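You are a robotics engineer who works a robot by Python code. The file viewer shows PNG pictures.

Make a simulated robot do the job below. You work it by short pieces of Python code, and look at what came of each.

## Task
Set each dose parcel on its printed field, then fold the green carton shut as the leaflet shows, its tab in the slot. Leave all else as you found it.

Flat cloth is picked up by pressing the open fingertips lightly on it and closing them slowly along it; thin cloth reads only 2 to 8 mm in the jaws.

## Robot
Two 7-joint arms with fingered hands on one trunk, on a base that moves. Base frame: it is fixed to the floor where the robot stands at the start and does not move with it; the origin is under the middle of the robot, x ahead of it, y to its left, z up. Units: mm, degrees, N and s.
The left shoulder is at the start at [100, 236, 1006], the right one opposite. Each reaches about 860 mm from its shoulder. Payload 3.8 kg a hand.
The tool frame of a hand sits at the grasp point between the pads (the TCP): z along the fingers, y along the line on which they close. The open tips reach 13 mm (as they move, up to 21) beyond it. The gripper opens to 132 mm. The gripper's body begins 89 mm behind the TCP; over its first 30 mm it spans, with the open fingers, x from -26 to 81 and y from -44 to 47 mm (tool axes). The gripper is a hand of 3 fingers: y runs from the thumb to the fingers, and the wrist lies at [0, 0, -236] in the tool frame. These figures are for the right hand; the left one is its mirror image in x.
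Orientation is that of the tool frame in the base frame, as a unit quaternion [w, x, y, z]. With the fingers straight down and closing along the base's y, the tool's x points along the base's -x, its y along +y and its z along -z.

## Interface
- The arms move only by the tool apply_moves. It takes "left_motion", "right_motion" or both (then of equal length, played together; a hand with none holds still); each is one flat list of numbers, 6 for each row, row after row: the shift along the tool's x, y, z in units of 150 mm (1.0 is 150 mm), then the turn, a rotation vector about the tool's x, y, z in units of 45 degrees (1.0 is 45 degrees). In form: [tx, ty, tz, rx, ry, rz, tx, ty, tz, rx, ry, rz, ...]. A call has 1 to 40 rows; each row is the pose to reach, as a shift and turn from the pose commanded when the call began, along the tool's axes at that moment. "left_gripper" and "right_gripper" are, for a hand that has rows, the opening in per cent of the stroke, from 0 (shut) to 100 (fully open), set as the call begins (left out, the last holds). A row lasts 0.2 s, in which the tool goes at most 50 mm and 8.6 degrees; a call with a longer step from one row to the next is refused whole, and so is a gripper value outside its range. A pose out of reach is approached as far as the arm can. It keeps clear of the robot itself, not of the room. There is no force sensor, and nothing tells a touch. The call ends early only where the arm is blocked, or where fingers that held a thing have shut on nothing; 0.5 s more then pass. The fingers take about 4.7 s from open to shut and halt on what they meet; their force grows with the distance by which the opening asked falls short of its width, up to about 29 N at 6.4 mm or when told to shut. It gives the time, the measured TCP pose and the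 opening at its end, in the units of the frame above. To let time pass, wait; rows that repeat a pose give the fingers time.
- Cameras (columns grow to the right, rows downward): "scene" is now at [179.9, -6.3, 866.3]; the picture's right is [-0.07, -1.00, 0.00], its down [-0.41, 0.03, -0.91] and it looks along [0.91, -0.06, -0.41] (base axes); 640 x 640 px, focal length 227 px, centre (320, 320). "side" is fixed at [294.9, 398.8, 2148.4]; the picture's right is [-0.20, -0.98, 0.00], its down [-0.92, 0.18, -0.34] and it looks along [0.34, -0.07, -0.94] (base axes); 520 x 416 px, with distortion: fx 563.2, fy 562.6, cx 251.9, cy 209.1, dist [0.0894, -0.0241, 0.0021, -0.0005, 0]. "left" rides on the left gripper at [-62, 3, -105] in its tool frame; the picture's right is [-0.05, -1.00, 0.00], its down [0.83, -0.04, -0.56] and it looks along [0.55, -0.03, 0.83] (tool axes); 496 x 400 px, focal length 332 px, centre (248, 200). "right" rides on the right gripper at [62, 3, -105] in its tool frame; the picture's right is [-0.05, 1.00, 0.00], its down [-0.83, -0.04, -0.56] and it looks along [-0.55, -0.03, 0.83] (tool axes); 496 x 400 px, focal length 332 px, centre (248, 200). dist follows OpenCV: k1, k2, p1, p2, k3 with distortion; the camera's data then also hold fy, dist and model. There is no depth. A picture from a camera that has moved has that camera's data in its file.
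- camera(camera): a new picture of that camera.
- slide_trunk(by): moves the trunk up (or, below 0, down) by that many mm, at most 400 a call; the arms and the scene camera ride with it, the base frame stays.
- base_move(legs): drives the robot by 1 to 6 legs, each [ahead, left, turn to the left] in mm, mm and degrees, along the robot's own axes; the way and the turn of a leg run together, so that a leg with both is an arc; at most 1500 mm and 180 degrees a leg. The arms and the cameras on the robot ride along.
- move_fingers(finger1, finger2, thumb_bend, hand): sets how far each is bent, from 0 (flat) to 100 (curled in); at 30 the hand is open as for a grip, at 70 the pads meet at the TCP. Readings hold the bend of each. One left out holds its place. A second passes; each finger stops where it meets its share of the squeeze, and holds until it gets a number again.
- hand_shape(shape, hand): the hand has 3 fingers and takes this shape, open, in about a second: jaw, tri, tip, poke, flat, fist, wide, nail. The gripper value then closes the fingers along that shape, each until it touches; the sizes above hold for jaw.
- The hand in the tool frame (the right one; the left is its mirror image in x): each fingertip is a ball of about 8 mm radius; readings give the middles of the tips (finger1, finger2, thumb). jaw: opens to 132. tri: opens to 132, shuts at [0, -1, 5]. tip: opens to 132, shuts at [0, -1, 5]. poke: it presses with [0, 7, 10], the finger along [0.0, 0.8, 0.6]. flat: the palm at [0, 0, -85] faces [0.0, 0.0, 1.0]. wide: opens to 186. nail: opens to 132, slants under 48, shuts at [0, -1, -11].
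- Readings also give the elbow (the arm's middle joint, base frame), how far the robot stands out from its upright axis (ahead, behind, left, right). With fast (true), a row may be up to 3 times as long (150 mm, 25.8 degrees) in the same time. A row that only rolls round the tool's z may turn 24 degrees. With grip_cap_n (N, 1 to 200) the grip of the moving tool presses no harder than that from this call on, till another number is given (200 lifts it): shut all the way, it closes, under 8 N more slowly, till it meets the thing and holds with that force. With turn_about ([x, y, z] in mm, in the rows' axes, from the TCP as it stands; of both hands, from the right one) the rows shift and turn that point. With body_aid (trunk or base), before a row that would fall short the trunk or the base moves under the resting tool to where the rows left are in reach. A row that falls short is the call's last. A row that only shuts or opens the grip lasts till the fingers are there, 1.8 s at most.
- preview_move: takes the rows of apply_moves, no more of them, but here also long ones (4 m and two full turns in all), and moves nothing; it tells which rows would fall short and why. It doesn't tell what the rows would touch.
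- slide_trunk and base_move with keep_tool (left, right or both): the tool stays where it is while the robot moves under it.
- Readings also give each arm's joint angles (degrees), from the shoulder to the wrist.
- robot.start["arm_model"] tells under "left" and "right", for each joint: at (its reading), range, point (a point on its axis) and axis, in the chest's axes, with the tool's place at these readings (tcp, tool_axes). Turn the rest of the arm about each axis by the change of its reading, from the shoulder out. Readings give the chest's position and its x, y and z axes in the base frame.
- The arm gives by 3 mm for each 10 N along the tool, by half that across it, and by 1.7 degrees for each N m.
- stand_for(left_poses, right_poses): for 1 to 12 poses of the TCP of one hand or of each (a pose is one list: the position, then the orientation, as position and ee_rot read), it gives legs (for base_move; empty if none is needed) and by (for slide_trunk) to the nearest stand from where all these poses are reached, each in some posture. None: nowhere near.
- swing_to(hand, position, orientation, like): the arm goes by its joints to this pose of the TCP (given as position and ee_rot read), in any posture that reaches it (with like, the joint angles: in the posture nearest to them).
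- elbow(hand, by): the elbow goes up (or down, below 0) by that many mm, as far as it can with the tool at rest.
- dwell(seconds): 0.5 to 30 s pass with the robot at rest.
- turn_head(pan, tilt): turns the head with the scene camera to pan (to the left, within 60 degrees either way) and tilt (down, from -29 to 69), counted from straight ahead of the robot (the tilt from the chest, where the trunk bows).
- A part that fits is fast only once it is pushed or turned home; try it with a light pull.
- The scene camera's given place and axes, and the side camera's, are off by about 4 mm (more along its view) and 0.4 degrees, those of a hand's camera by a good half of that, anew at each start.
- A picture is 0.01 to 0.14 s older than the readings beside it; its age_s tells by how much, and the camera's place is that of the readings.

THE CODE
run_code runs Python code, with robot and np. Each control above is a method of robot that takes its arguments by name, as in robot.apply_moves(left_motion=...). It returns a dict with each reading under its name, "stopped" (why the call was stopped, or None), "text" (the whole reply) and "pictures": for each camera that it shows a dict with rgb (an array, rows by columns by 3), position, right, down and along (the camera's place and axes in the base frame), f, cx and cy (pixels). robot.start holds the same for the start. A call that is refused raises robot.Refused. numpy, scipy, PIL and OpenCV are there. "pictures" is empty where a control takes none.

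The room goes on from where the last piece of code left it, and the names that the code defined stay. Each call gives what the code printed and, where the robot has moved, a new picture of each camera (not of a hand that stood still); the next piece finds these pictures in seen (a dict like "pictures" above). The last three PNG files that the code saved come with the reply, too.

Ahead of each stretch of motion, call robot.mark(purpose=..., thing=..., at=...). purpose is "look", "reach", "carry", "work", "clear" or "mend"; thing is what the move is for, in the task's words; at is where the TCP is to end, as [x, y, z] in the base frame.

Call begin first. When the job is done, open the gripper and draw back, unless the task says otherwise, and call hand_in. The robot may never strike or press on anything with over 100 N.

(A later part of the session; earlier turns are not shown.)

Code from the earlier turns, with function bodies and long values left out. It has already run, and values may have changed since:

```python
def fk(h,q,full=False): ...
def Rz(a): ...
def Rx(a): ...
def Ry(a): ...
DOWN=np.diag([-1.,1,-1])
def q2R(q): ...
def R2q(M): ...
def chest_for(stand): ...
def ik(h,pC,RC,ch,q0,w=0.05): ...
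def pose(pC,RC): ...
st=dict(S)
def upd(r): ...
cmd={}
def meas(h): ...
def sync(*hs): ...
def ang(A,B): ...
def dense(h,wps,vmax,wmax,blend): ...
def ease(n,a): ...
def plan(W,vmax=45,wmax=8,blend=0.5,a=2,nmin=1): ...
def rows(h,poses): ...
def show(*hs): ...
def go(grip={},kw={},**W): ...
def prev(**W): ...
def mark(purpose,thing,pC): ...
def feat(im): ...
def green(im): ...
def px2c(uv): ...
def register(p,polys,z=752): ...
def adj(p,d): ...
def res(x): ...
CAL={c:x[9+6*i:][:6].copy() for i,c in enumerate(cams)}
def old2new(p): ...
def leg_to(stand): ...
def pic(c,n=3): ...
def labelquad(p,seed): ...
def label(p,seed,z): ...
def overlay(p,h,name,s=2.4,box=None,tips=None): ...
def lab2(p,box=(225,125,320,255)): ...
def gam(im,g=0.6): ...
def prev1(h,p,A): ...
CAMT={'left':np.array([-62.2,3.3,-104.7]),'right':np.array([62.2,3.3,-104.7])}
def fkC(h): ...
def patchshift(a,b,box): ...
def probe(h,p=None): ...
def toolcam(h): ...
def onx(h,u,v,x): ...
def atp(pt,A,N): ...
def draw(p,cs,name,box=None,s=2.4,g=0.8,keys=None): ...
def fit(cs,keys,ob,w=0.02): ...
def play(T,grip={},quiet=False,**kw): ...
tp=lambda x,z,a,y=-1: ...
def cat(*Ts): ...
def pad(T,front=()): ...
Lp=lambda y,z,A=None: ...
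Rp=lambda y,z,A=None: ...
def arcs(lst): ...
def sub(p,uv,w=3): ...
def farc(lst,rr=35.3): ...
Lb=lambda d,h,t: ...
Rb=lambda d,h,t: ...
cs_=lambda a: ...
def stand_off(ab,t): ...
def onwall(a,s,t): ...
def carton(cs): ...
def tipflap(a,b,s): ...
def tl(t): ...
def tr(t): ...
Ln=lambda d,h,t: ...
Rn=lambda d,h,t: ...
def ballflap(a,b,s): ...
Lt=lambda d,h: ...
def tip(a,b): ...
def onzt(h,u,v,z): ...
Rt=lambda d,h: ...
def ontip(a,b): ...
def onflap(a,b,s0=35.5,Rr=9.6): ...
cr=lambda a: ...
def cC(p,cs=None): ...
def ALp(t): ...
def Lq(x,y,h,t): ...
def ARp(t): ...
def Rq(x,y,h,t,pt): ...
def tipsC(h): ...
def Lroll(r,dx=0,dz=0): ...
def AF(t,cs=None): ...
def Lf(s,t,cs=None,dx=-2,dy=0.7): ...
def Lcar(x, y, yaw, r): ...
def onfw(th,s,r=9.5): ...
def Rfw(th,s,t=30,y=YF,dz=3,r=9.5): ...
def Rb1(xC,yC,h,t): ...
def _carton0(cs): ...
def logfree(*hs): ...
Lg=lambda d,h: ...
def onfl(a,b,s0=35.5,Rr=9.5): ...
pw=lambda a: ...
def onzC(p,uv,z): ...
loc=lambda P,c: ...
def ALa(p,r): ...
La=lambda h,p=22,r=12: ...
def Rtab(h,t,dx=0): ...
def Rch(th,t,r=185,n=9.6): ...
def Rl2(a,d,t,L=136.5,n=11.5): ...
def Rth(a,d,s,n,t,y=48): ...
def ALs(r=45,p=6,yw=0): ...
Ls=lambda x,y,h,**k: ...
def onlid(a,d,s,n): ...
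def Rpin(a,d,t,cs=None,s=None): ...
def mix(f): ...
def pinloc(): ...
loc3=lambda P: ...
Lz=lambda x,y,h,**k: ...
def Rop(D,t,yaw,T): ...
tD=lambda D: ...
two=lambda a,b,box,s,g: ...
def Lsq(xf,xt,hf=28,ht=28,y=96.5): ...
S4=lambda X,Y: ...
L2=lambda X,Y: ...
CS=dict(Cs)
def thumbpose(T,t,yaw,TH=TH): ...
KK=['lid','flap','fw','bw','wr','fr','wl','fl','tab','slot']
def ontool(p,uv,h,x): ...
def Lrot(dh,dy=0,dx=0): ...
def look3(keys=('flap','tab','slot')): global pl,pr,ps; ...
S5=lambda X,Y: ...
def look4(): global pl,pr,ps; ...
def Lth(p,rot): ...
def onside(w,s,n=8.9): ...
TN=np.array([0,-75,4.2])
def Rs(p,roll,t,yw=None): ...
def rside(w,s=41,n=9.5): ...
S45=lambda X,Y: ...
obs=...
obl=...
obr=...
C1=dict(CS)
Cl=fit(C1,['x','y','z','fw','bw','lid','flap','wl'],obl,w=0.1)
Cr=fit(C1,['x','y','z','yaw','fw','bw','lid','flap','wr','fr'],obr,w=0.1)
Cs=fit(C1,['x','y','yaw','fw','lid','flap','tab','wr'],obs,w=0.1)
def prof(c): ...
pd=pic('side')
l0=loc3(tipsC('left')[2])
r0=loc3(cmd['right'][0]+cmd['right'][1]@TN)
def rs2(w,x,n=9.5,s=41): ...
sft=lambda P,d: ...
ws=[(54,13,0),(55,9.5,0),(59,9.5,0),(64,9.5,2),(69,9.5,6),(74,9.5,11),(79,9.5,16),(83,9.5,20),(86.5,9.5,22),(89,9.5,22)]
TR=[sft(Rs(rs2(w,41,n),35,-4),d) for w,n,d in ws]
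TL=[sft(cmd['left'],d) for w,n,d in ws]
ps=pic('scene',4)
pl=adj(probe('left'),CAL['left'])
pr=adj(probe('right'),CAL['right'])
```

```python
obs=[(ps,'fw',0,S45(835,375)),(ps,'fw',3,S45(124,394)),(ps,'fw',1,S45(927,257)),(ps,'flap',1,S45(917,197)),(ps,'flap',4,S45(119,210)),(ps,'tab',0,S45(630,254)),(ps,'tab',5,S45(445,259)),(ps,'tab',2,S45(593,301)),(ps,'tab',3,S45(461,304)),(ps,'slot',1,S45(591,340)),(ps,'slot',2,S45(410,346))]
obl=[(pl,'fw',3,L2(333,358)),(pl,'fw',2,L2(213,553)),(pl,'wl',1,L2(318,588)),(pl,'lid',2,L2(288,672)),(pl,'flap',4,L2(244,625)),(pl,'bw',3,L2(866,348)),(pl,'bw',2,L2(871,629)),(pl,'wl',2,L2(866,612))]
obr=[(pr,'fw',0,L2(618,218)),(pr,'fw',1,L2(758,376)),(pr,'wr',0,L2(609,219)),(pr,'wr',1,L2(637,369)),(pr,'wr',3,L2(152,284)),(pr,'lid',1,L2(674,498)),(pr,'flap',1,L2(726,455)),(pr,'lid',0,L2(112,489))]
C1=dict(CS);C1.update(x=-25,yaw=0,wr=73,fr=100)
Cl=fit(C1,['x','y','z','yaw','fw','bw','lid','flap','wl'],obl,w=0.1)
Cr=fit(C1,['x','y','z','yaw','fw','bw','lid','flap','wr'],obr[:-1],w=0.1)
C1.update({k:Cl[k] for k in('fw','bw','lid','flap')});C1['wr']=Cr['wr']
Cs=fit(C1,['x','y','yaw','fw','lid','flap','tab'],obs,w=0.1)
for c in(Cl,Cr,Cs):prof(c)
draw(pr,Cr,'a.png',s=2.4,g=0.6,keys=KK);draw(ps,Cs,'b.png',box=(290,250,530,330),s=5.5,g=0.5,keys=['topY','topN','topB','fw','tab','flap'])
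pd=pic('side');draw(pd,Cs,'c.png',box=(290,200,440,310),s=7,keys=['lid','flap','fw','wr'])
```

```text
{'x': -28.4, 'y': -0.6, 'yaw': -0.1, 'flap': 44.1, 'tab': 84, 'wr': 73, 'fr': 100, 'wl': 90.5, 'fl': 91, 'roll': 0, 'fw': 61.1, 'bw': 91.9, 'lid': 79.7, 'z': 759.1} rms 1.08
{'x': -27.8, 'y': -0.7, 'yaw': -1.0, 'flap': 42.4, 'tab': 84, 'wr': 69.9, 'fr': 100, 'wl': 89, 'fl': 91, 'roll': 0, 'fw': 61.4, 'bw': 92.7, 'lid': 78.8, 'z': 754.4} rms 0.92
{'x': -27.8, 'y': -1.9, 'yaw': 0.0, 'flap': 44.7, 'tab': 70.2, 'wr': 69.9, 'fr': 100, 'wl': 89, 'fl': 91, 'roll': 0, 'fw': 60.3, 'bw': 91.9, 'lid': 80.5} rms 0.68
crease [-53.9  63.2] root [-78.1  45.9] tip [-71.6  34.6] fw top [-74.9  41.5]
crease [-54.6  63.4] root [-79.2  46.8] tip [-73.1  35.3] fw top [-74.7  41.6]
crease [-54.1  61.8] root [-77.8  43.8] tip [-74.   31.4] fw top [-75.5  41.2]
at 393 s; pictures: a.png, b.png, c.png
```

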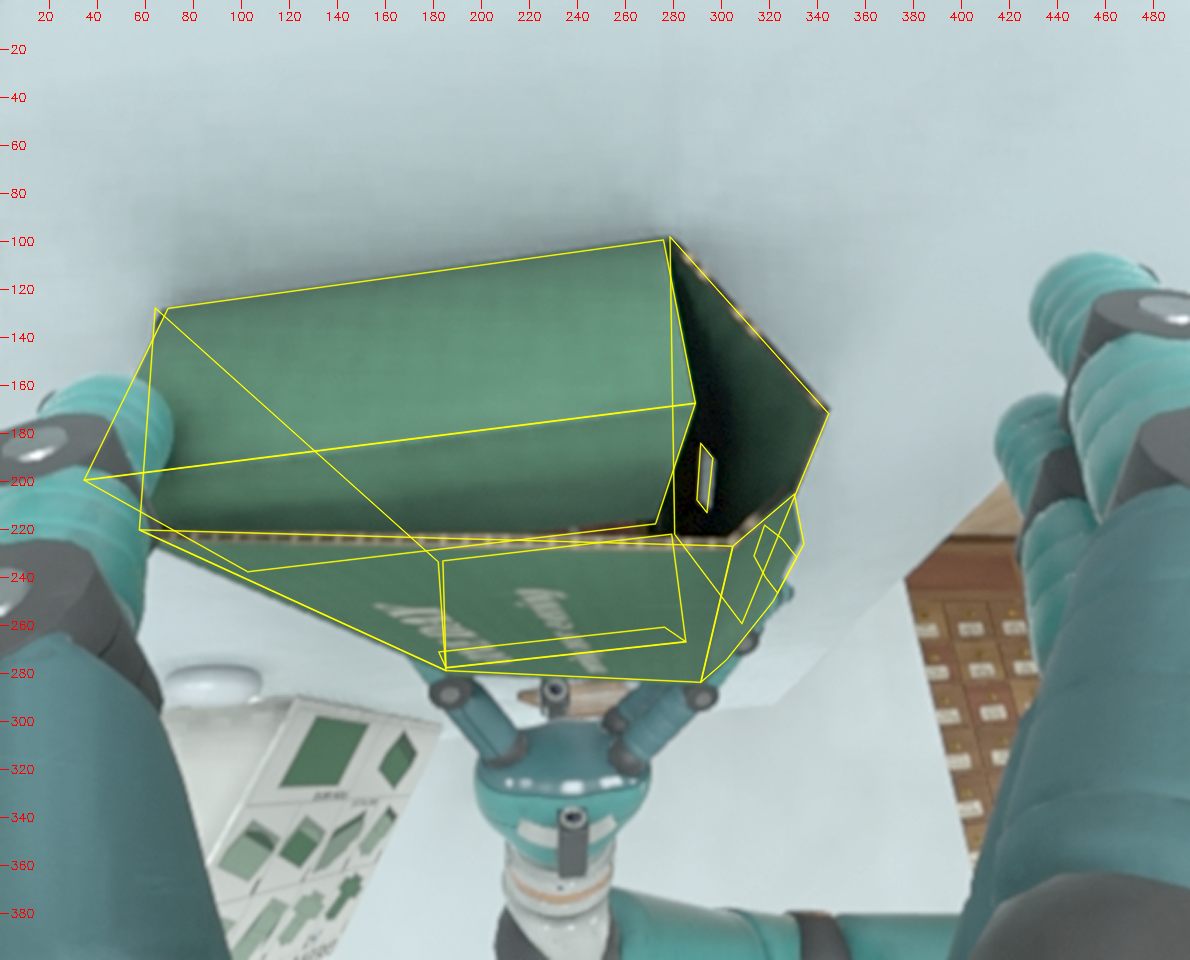

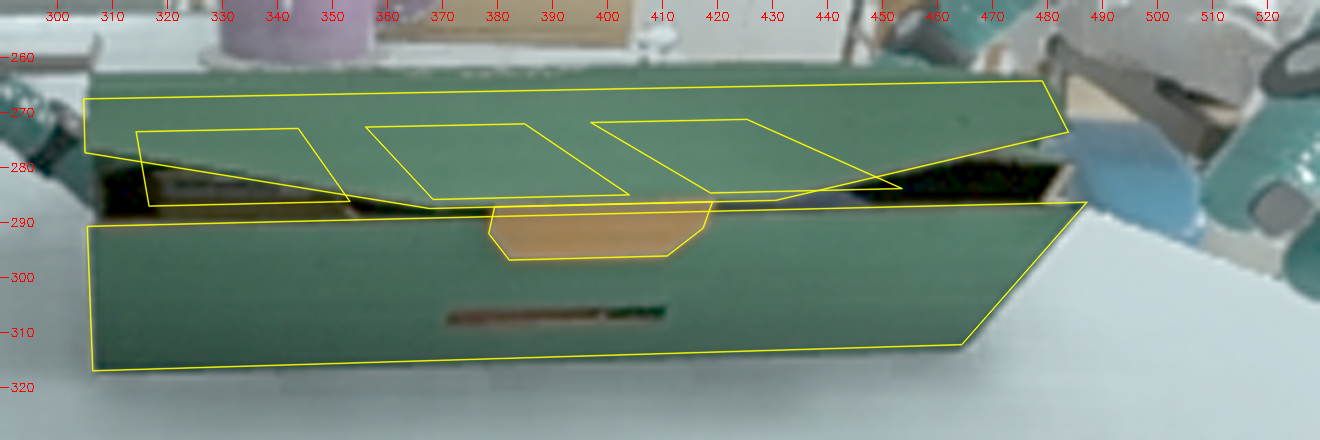

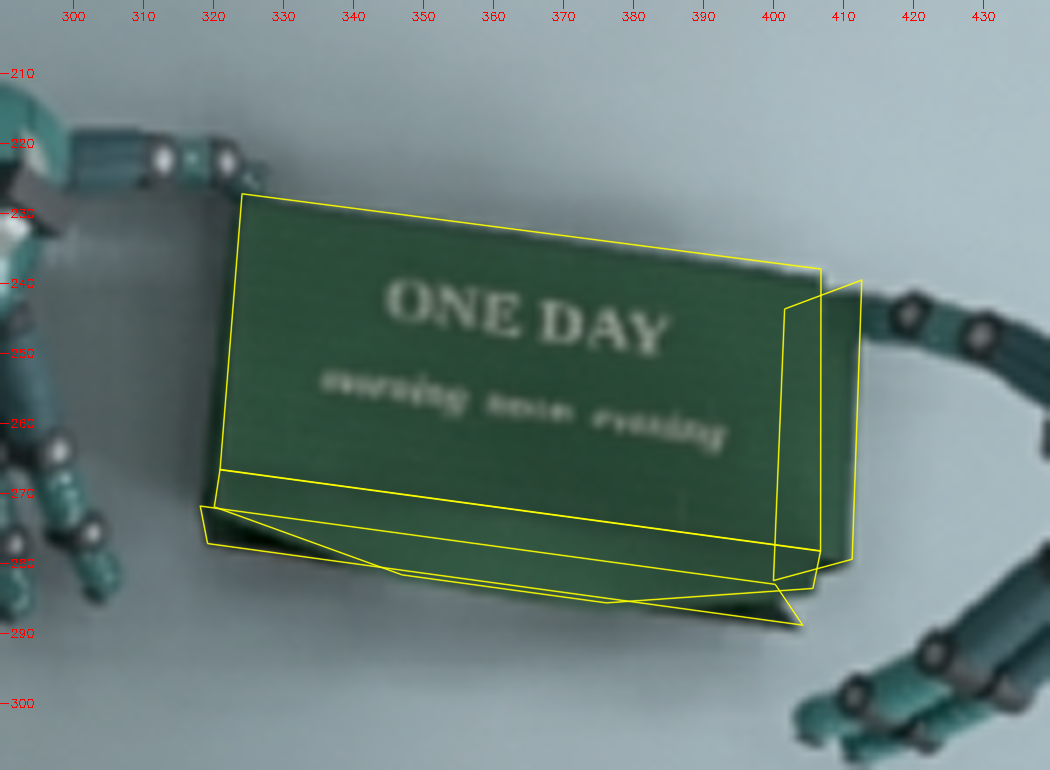

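```python
CS.update(x=-28,y=-1,yaw=-0.3,wr=70,fr=100,wl=90,flap=44.5,tab=82)
ex_=Rz(CS['yaw'])@np.array([1.,0,0]);ey_=Rz(CS['yaw'])@np.array([0,1.,0])
THL=np.array(st['left_fingertips'][2]);l0=loc3(tipsC('left')[2]);r0=loc3(cmd['right'][0]+cmd['right'][1]@TN)
nR=(-r0[1]+1-101.5)*np.sin(np.radians(70))-(r0[2]-2)*np.cos(np.radians(70));print(l0,r0,nR)
ALc=cmd['left'][1];ARc=cmd['right'][1]
Lp_=lambda p,yw=0:atp(cC(p),Rz(yw)@ALc,THL)
Rp_=lambda p:atp(cC(p),ARc,TN)
TL=plan({'left':[Lp_((68,117,13),1.5),Lp_((42,117,12.5),4),Lp_((r0[0]-3,111.5,12),5)]},vmax=12,wmax=4)['left']
yend=-(101.5+10.0)
TRp=[Rp_((r0[0],r0[1]+f*(yend-r0[1]),r0[2]+f*2.5)) for f in(0.15,0.45,0.75,0.93,1)]
mark('work','green carton right side wall',TRp[-1][0])
play({'left':TL+[TL[-1]]*4,'right':[cmd['right']]*(len(TL)-1)+TRp})
CS.update(wr=89,fr=91)
ps=pic('scene');ps=pic('scene',4);pl=adj(probe('left'),CAL['left']);pr=adj(probe('right'),CAL['right'])
Cr.update(wr=89,fr=91)
draw(ps,CS,'a.png',box=(280,230,560,340),s=4.5,g=0.7,keys=['wr','fw'])
draw(pl,Cl,'b.png',s=2.2,g=0.5,keys=['wl','fw','lid'])
draw(pr,Cr,'c.png',s=2.2,g=0.6,keys=['wr','fw','lid'])
```

```text
[67.3 99.1 13. ] [  39.9 -124.1   41.8] 8.536629414823356
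left pos [-62.3 126.6 773.4] err [-0.4  0.8  1.1] ang 0.2 gap 164.1 q [111.8, 68.9, -88.9, 111.7, -53.3, 38.8, 34.6]
right pos [ -65.6 -110.4  807.7] err [-2.3 -0.7 -0.6] ang 0.3 gap 131.5 q [84.9, 98.4, -56.8, 117.4, 125.1, -58.3, -142.8]
  cmd [-61.9 125.8 772.3] read [-0.4  0.8  1.1] fk [ 0.5  0.6 -1. ] cam [-1.2  0.1  0.8] tips [[-11.2, 104.0, -12.7], [12.4, 87.3, -0.9], [-0.3, -73.1, 3.9]] [0.0, 18.0, 19.0]
  cmd [ -63.3 -109.8  808.3] read [-2.3 -0.7 -0.6] fk [-0.8 -0.4 -2.5] cam [-2.2  0.3 -2.2] tips [[11.6, 74.3, 4.6], [-11.8, 74.1, 4.8], [0.4, -75.3, 4.6]] [30.0, 30.0, 30.0]
at 396 s; pictures: scene, right, left, side, a.png, b.png, c.png
```

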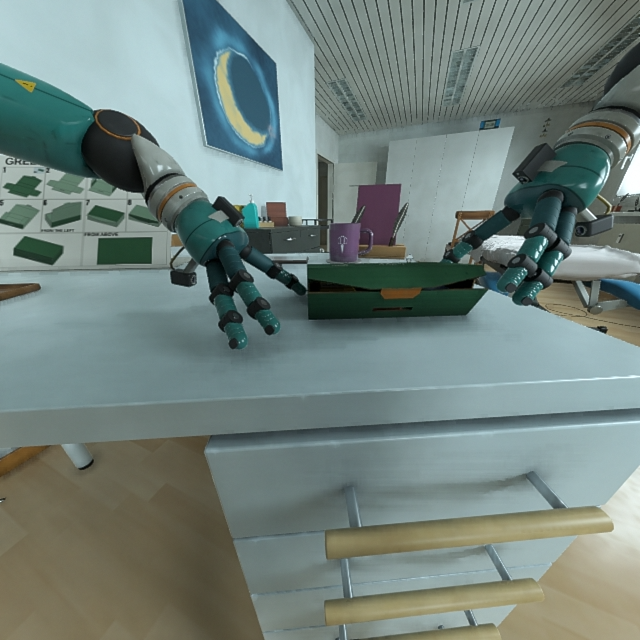

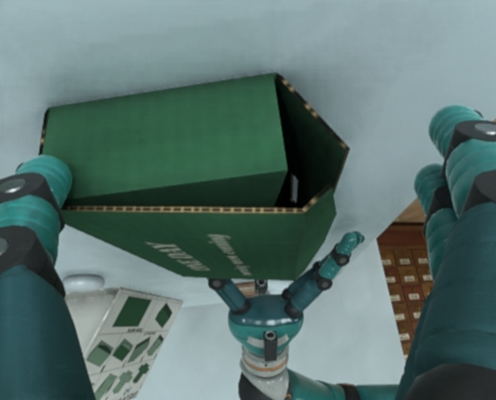

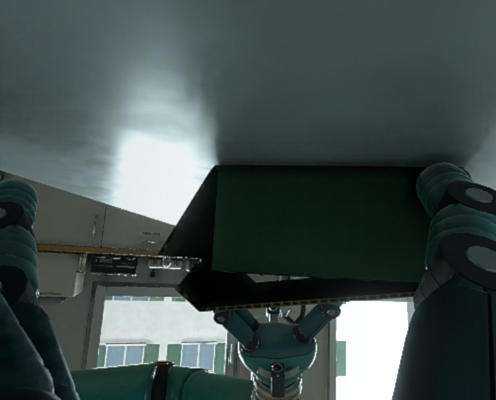

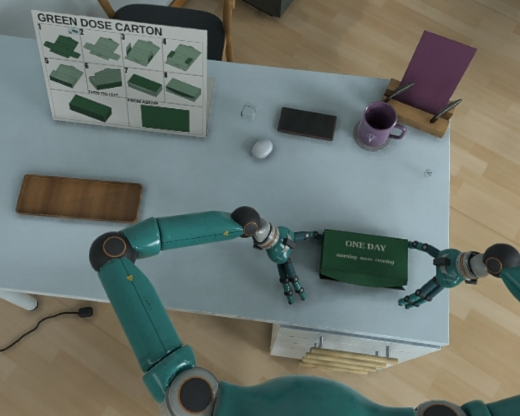

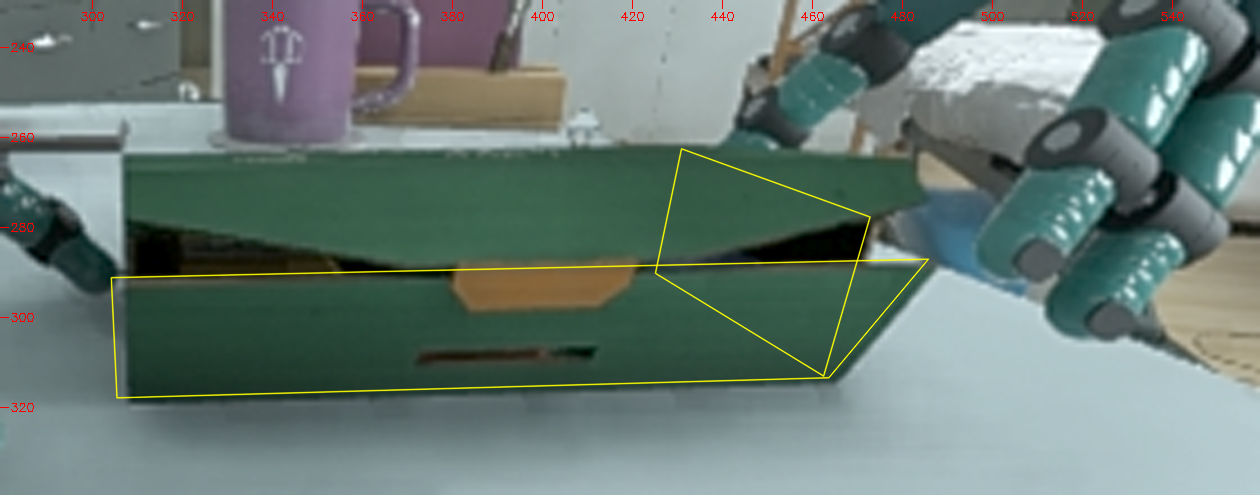

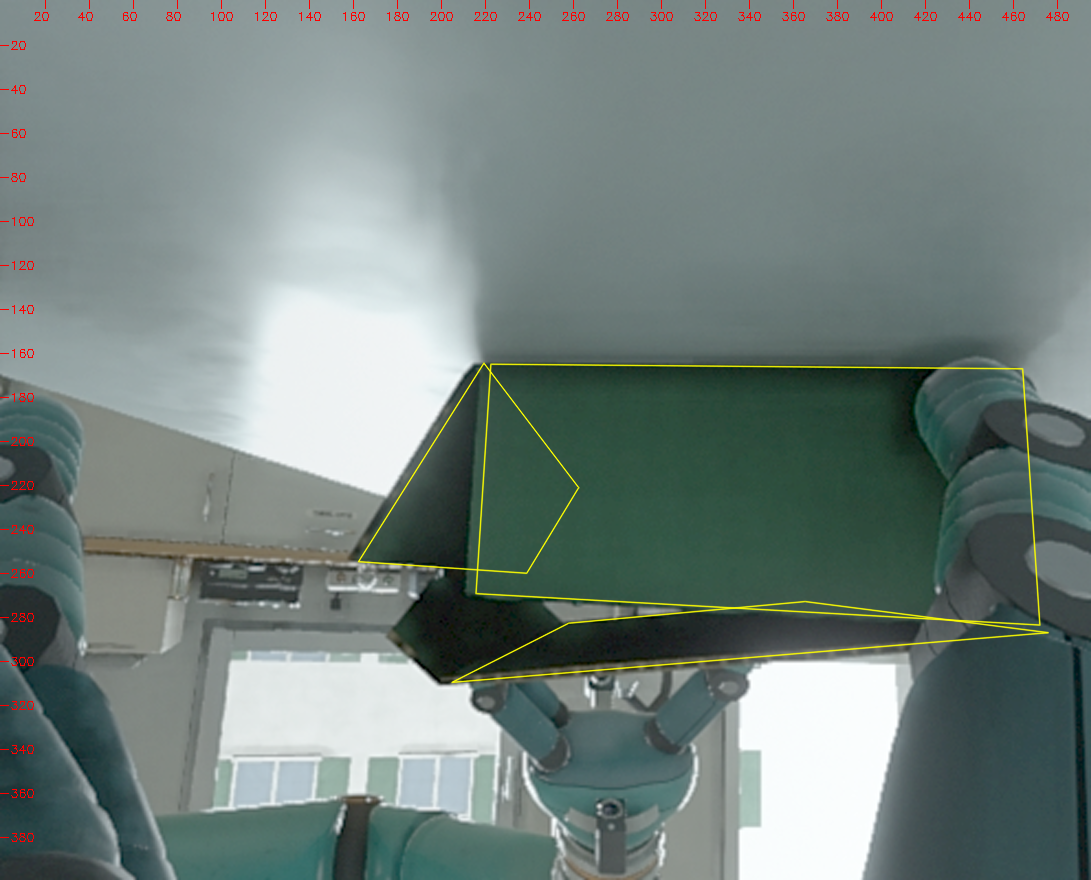

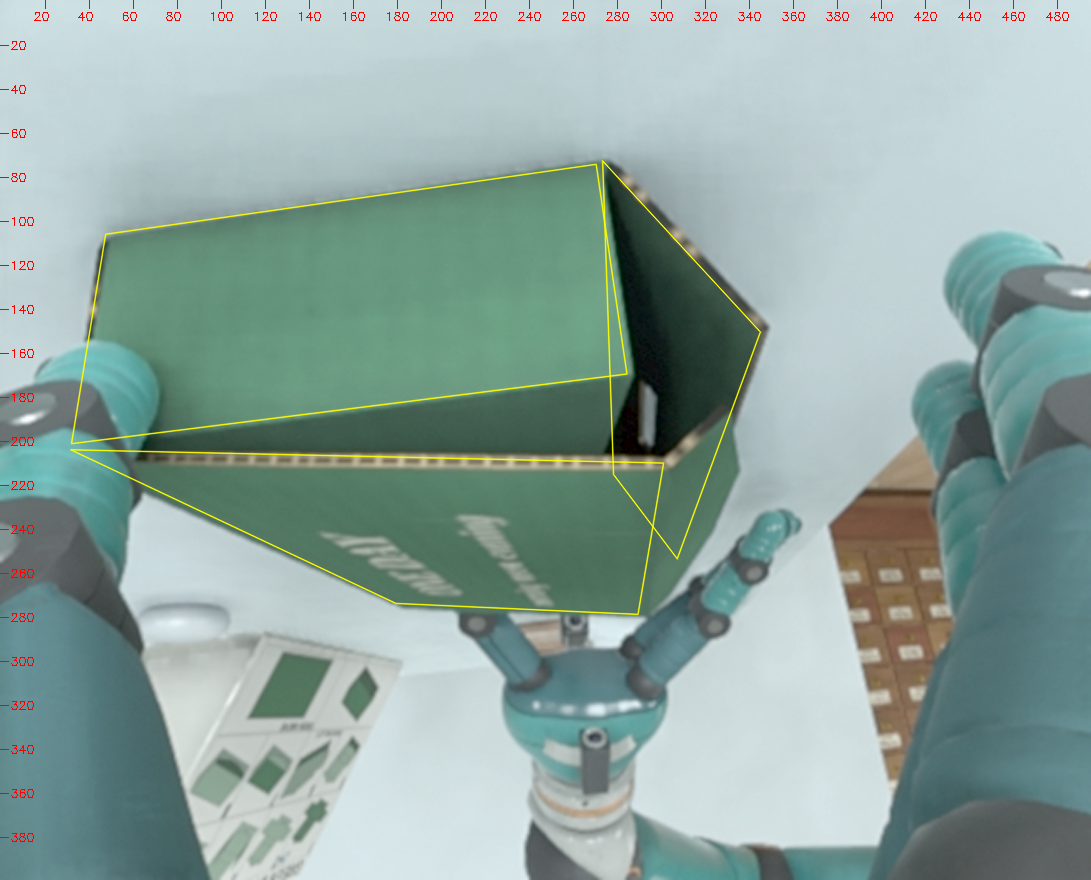

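```python
CS.update(x=-30,y=-1.7,yaw=0.0,wr=90,fr=90,fl=90)
ex_=Rz(CS['yaw'])@np.array([1.,0,0]);ey_=Rz(CS['yaw'])@np.array([0,1.,0])
ALp_=Rz(CS['yaw'])@Ry(1.7)@Rx(-43)@Rz(90)@DOWN@Rz(np.degrees(np.arctan2(12.3,124)))
THL=np.array([-0.3,-74,3.9]);Lq_=lambda p:atp(cC(p),ALp_,THL)
l0=loc3(tipsC('left')[2]);r0=loc3(cmd['right'][0]+cmd['right'][1]@TN)
WL=[atp(cC(l0+[3,7,1]),cmd['left'][1],THL),Lq_((70,118,13)),Lq_((69,97,12)),Lq_((66,96,11.5))]
w=WL[-1];print([loc3(w[0]+w[1]@np.array(t)) for t in st['left_fingertips']+[[12,52,5],CAMT['left']]])
TN93=np.array([0,-70.4,4.2])
def Rs(p,roll,t,TN=TN): return atp(cC(p),Rz(CS['yaw'])@Rx(roll)@Ry(-t)@Rz(90)@DOWN,TN)
WR=[atp(cC(r0+[0,-12,10]),cmd['right'][1],TN),Rs((52,-112,88),28,-5),Rs((67,-20,80),0,-8,TN93),Rs((66.5,-20,41),0,-9,TN93)]
w=WR[-1];print([loc3(w[0]+w[1]@np.array(t)) for t in([12,69.6,5],[-12,69.6,5],TN93)])
T=plan({'right':WR,'left':WL},vmax=22,wmax=6);print(len(T['right']))
mark('reach','green carton lid flap',WR[-1][0])
play(T,grip={'right':93},grip_cap_n=24)
ps=pic('scene');ps=pic('scene',4);pl=adj(probe('left'),CAL['left']);pr=adj(probe('right'),CAL['right'])
print([loc3(t) for t in tipsC('right')],[loc3(t) for t in tipsC('left')])
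draw(ps,CS,'a.png',box=(240,230,520,345),s=4.5,g=0.7,keys=['flap','fw'])
draw(pl,CS,'b.png',s=2.2,g=0.5,keys=['wl','fw','lid'])
draw(pr,CS,'c.png',s=2.2,g=0.6,keys=['flap','fw','lid'])
```

```text
[array([-110.2,  128.1,    9.5]), array([-95.7, 101.7,  17.6]), array([65.1, 96.1, 11.5]), array([-60.6,  95.4,  14.3]), array([ -3.8, 220.7,  45.8])]
[array([-71.9, -32. ,  62.1]), array([-71.9,  -8. ,  62.1]), array([ 66.5, -20. ,  41. ])]
11
right pos [-34.3 -23.1 812. ] err [-1.9 -1.4 -0.5] ang 0.3 gap 122.1 q [111.1, 60.9, -66.5, 103.4, 101.0, -97.4, -110.6]
left pos [-37.2 101.8 768. ] err [ 0.5 -0.3 -0.1] ang 0.2 gap 164.1 q [117.3, 64.6, -94.4, 110.9, -63.1, 32.0, 48.3]
  cmd [-37.7 102.1 768.1] read [ 0.5 -0.3 -0.1] fk [ 1.6  0.5 -2.3] cam [0.6 0.4 0.1] tips [[-11.2, 104.0, -12.7], [12.4, 87.3, -0.9], [-0.3, -73.1, 3.9]] [0.0, 18.0, 19.0]
  cmd [-32.4 -21.7 812.5] read [-1.9 -1.4 -0.5] fk [-0.5 -1.6 -3.3] cam [-0.9 -2.7 -1.7] tips [[12.5, 68.7, 5.2], [-12.5, 68.8, 4.5], [-0.2, -70.1, 4.5]] [33.0, 33.0, 33.0]
[array([-71. , -32.5,  61.8]), array([-71. ,  -7.5,  62.5]), array([ 66.2, -19.8,  40.8])] [array([-110.2,  128.1,    9.5]), array([-95.7, 101.7,  17.6]), array([65.1, 96.1, 11.5])]
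at 398 s; pictures: scene, right, left, side, a.png, b.png, c.png
```

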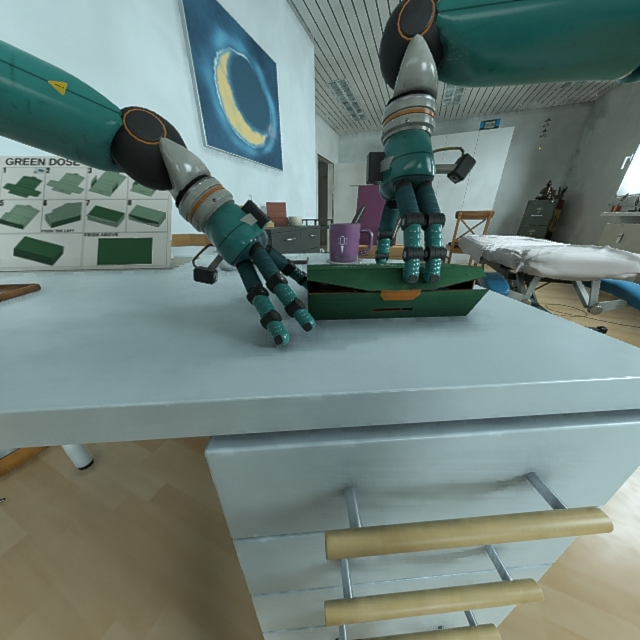

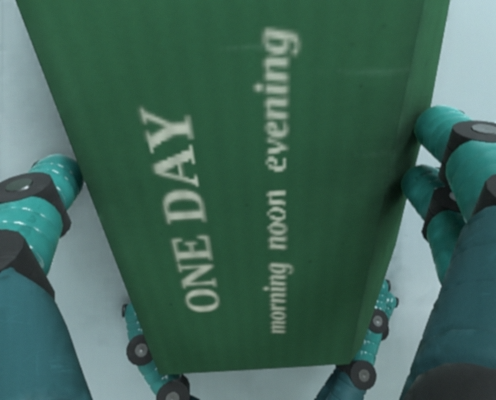

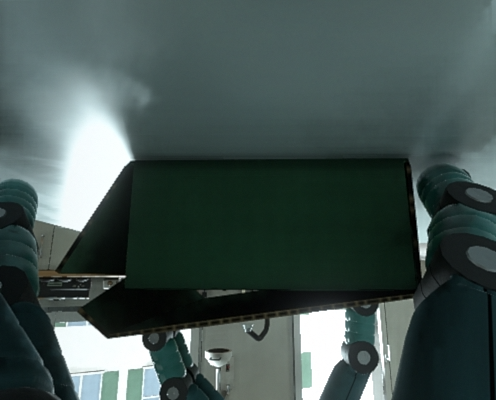

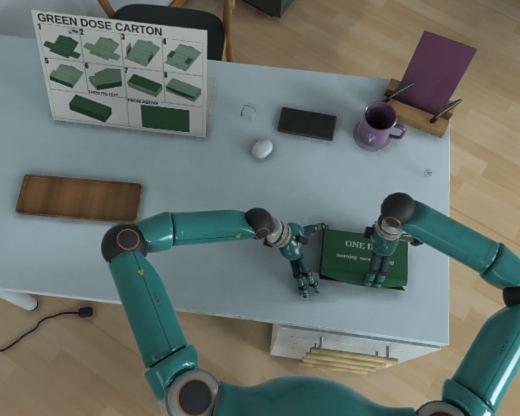

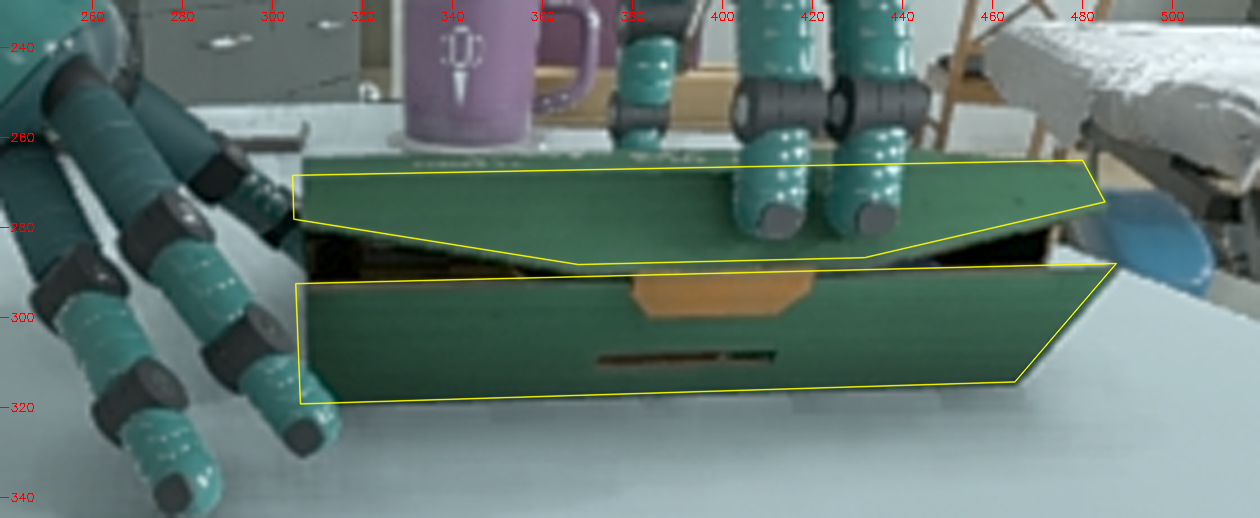

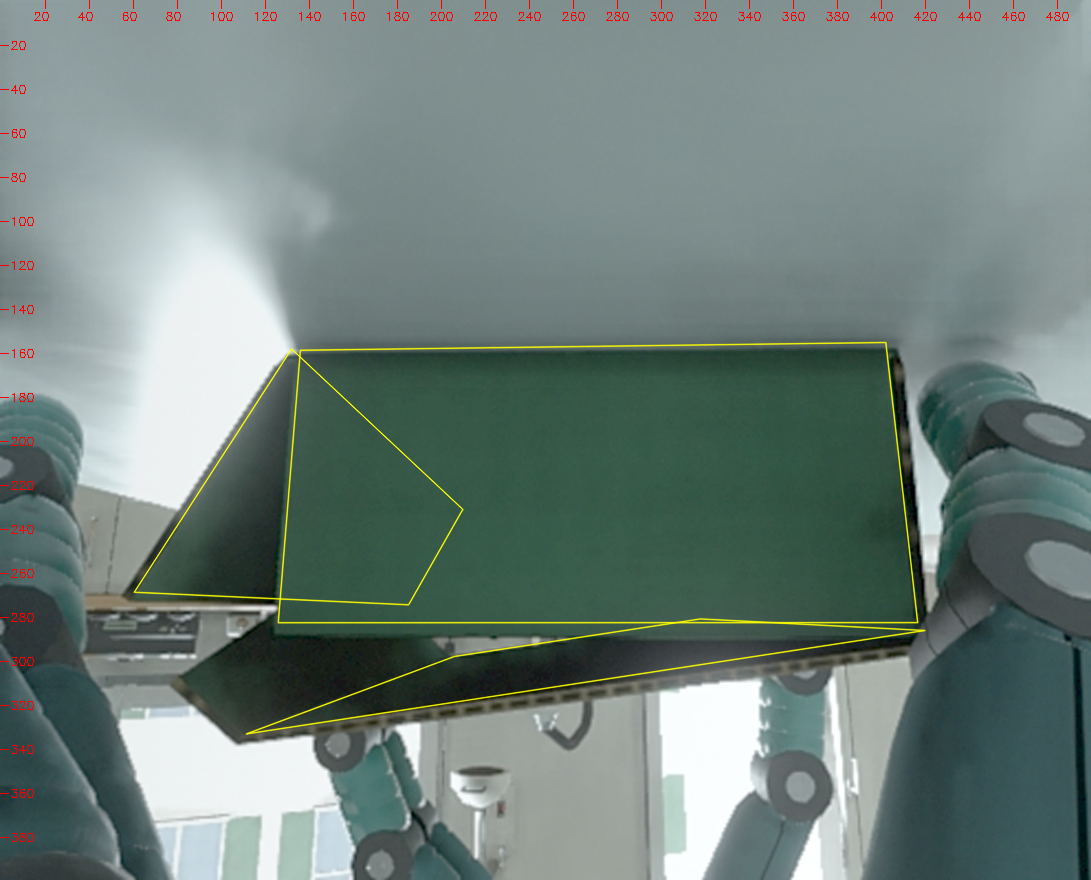

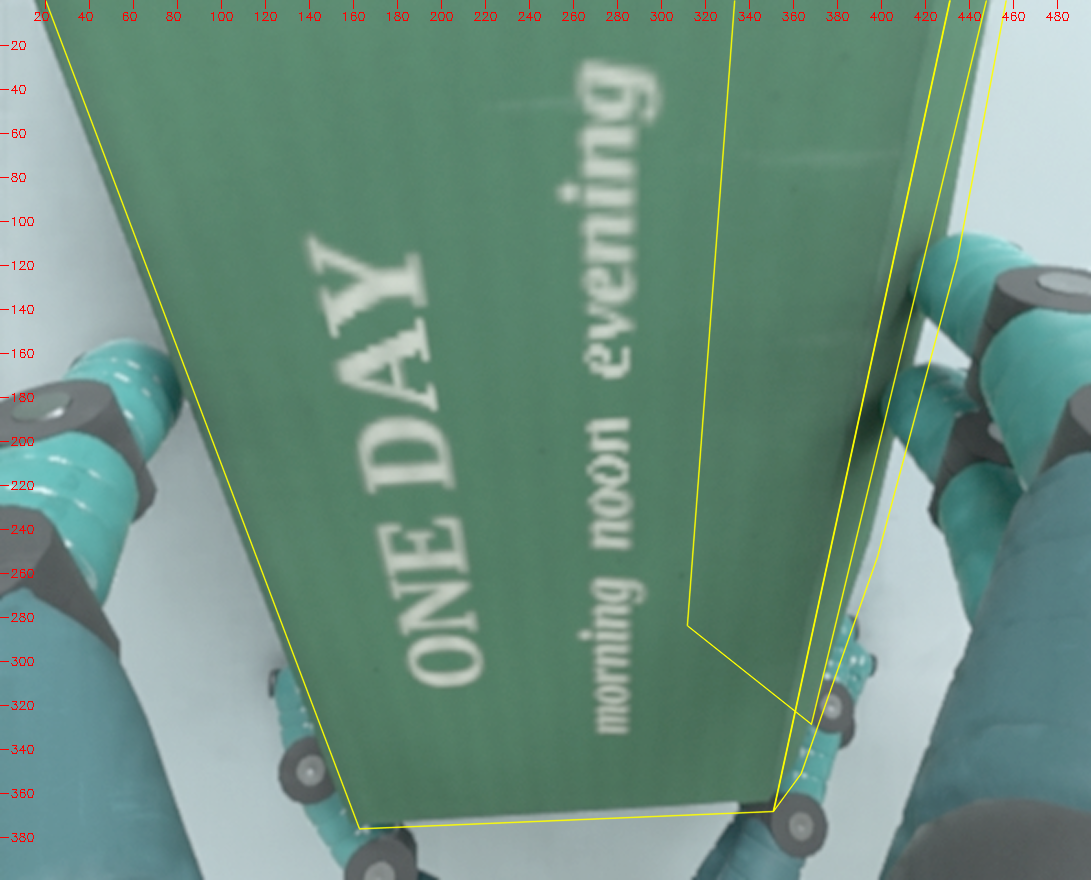

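```python
mark('work','green carton front wall',cmd['left'][0])
for i in range(4):
    r=upd(robot.move_fingers(finger2=47,hand='left'));print(r.get('stopped'),st['left_fingertips'],st['left_bend'])
    if st['left_fingertips'][1][1]<53: break
def look5():
    global ps,pl,pr
    ps=pic('scene');ps=pic('scene',4);pl=adj(probe('left'),CAL['left']);pr=adj(probe('right'),CAL['right'])
    print([loc3(t) for t in tipsC('right')],[loc3(t) for t in tipsC('left')])
    draw(ps,CS,'a.png',box=(280,245,500,335),s=6,g=0.7,keys=['none'])
    draw(pl,CS,'b.png',s=2.2,g=0.5,keys=['none'])
look5()
```

```text
None [[-11.2, 104.0, -12.7], [11.9, 58.8, 6.7], [-0.3, -73.1, 3.9]] [0.0, 39.0, 22.0]
None [[-11.2, 104.0, -12.7], [12.0, 44.9, 4.1], [0.2, -76.7, 2.7]] [0.0, 48.0, 26.0]
  cmd [-37.7 102.1 768.1] read [ 0.6 -0.2 -0.2] fk [ 1.4  0.8 -3.1] cam [ 0.7  0.5 -0.1] tips [[-11.2, 104.0, -12.7], [12.0, 44.9, 4.1], [0.2, -76.7, 2.7]] [0.0, 48.0, 26.0]
  cmd [-32.4 -21.7 812.5] read [-1.8 -1.3  0. ] fk [-0.2 -2.3 -3.1] cam [-0.8 -2.8 -1.3] tips [[12.5, 68.7, 5.2], [-12.5, 68.8, 4.5], [-0.2, -70.1, 4.5]] [33.0, 33.0, 33.0]
[array([-71. , -32.5,  61.8]), array([-71. ,  -7.5,  62.5]), array([ 66.2, -19.8,  40.8])] [array([-110.2,  128.1,    9.5]), array([-53.5,  95.5,  15.2]), array([68.7, 96.3, 12.8])]
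at 401 s; pictures: scene, left, side, a.png, b.png
```

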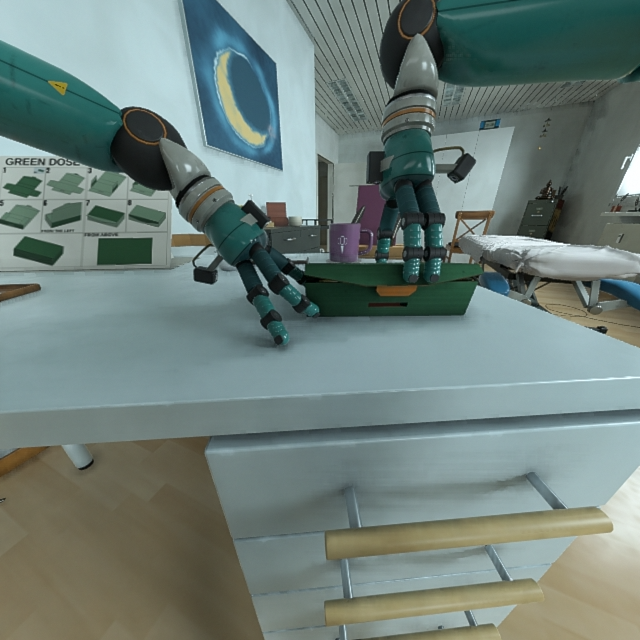

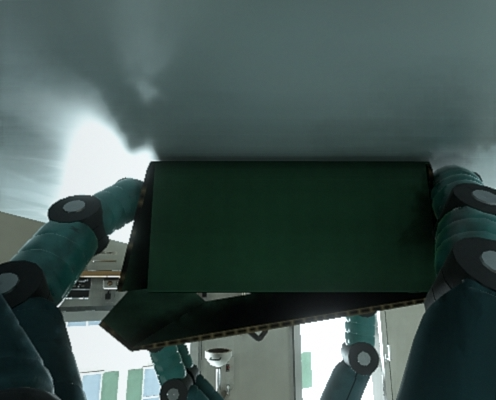

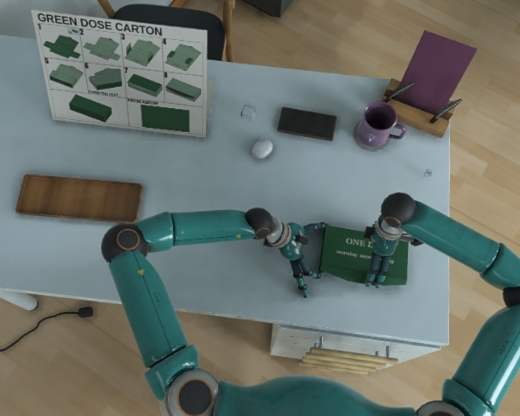

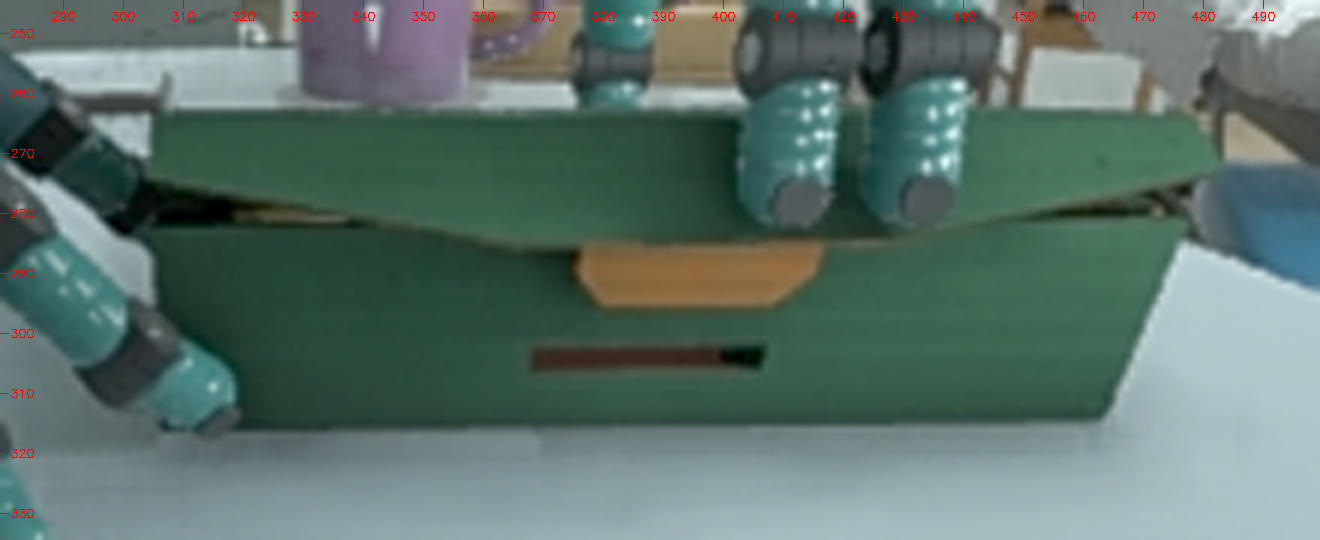

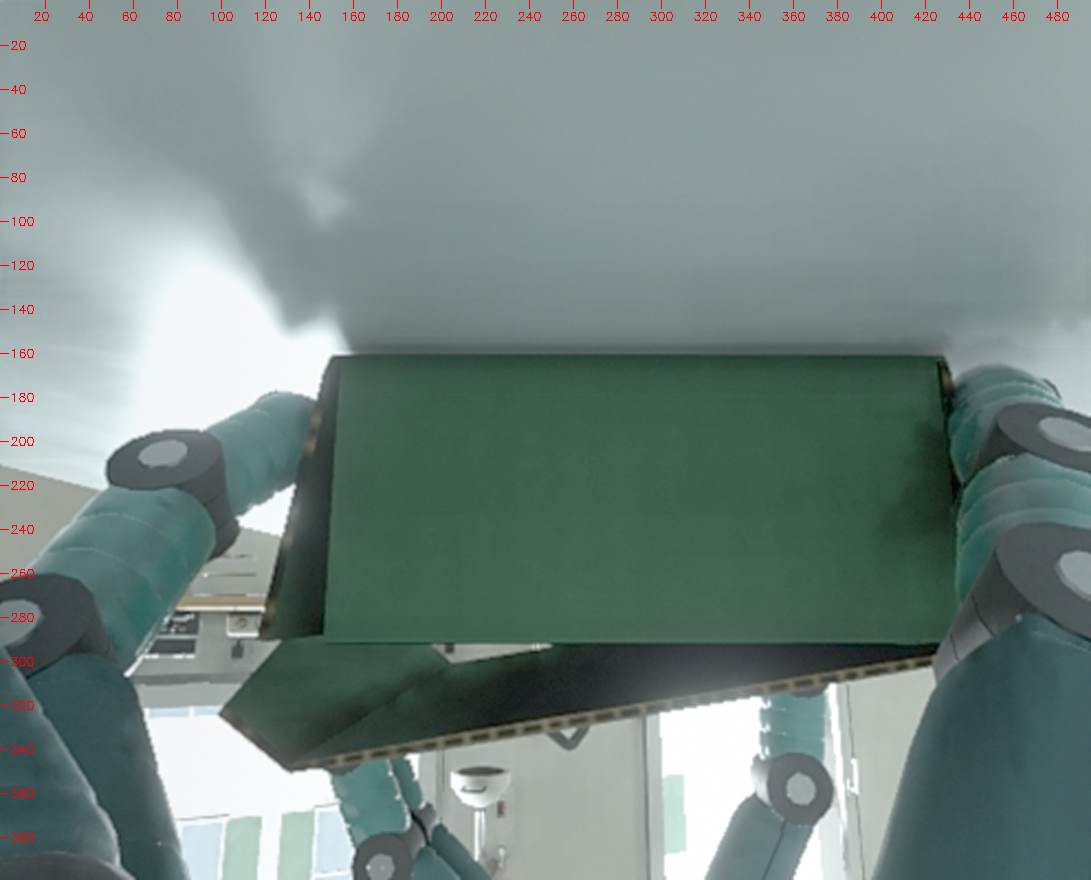

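```python
obl=[(pl,'fw',3,L2(331,357)),(pl,'fw',2,L2(264,638)),(pl,'wl',0,L2(339,357)),(pl,'wl',1,L2(324,640)),(pl,'lid',2,L2(290,768)),(pl,'flap',4,L2(223,712)),(pl,'bw',3,L2(944,357))]
C1=dict(CS);C1.update(x=-26,yaw=-2,fw=79,flap=47,lid=79)
Cl=fit(C1,['x','y','z','yaw','fw','bw','lid','flap'],obl,w=0.2)
S6=lambda X,Y:(280+X/6-0.5,245+Y/6-0.5)
obs=[(ps,'fw',0,S6(1104,420)),(ps,'fw',1,S6(1189,218)),(ps,'flap',1,S6(1222,168)),(ps,'flap',4,S6(150,178)),(ps,'tab',0,S6(824,243)),(ps,'tab',5,S6(581,244)),(ps,'slot',1,S6(766,347)),(ps,'slot',2,S6(532,348)),(ps,'fw',2,S6(152,227))]
C1=dict(Cl);C1.pop('z');Cs=fit(C1,['x','y','yaw','fw','lid','flap'],obs,w=0.1)
for c in(Cl,Cs):prof(c)
draw(pr,Cs,'c.png',s=2.2,g=0.6,keys=['flap','lid'])
print([Rz(-Cs['yaw'])@(t-cC((0,0,0),Cs)) for t in tipsC('right')])
```

```text
{'x': -25.8, 'y': -1.7, 'yaw': -2.2, 'flap': 46.0, 'tab': 82, 'wr': 90, 'fr': 90, 'wl': 90, 'fl': 90, 'roll': 0, 'fw': 80.8, 'bw': 92.2, 'lid': 78.1, 'z': 759.4} rms 0.58
{'x': -24.6, 'y': -3.3, 'yaw': -2.2, 'flap': 48.3, 'tab': 82, 'wr': 90, 'fr': 90, 'wl': 90, 'fl': 90, 'roll': 0, 'fw': 79.6, 'bw': 92.2, 'lid': 78.3} rms 0.40
crease [-53.8  65.6] root [-77.7  48. ] tip [-71.6  36.6] fw top [-59.6  46.8]
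crease [-53.9  65.2] root [-77.   46.6] tip [-70.4  35.5] fw top [-60.6  46.6]
[array([-75.2, -33.8,  61.8]), array([-76.2,  -8.8,  62.5]), array([ 61.4, -15.9,  40.8])]
at 401 s; pictures: c.png
```

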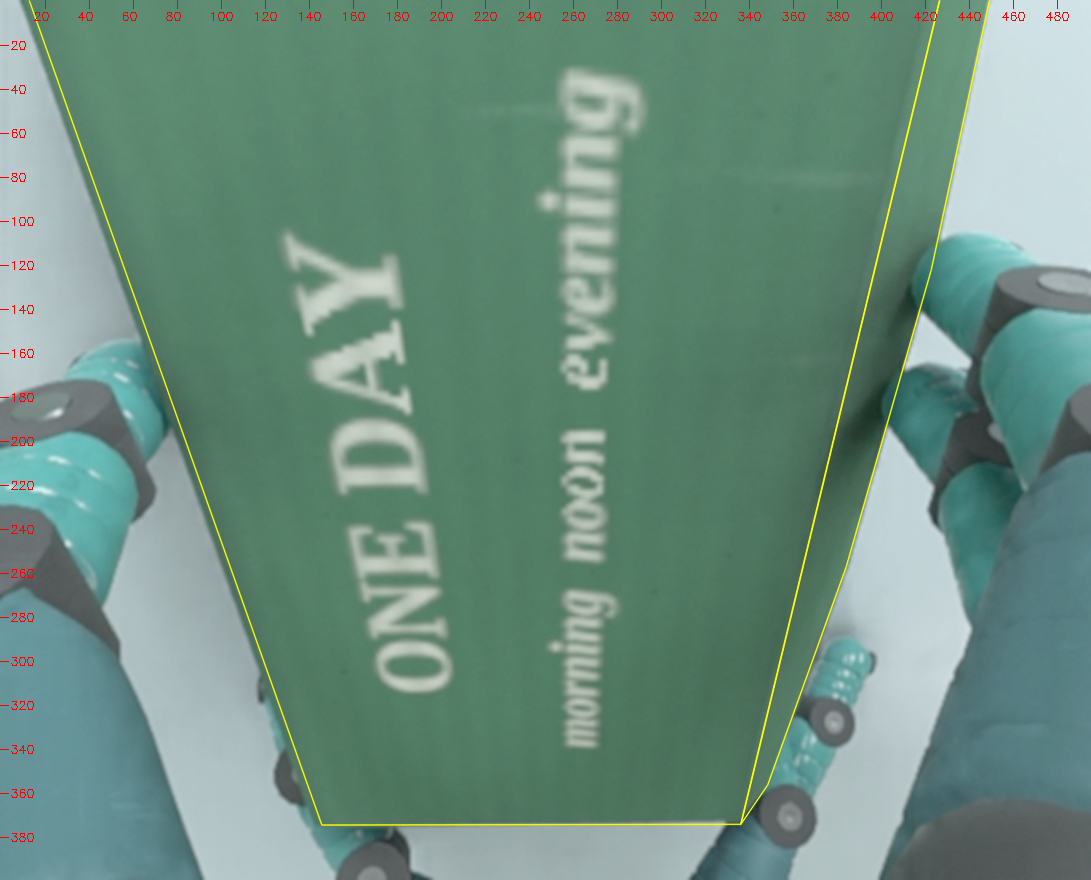

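```python
CS.update(x=-25,y=-2.6,yaw=-2.2,lid=78.2,flap=47,fw=80)
r=upd(robot.move_fingers(finger2=52,hand='left'));print(r.get('stopped'),st['left_fingertips'],st['left_bend'])
look5()
```

```text
None [[-11.2, 104.0, -12.7], [11.4, 39.4, 6.1], [0.0, -79.5, 2.3]] [0.0, 51.0, 28.0]
  cmd [-37.7 102.1 768.1] read [-0.1 -0.1  0. ] fk [ 1.2  0.4 -2. ] cam [ 1.6 -1.2 -0.6] tips [[-11.2, 104.0, -12.7], [11.4, 39.4, 6.1], [0.0, -79.5, 2.3]] [0.0, 51.0, 28.0]
  cmd [-32.4 -21.7 812.5] read [-2.2 -2.9 -0.9] fk [-0.2 -2.3 -3.1] cam [-2.1 -2.8 -0.1] tips [[12.5, 68.7, 5.2], [-12.5, 68.8, 4.5], [0.0, -70.8, 3.8]] [33.0, 33.0, 33.0]
[array([-74.8, -34.5,  61.8]), array([-75.7,  -9.5,  62.5]), array([ 62.6, -16.7,  41.3])] [array([-120.1,  124.5,    9.5]), array([-56.6,  93. ,  13.6]), array([62.7, 99.9, 13.1])]
at 402 s; pictures: scene, side, a.png, b.png
```

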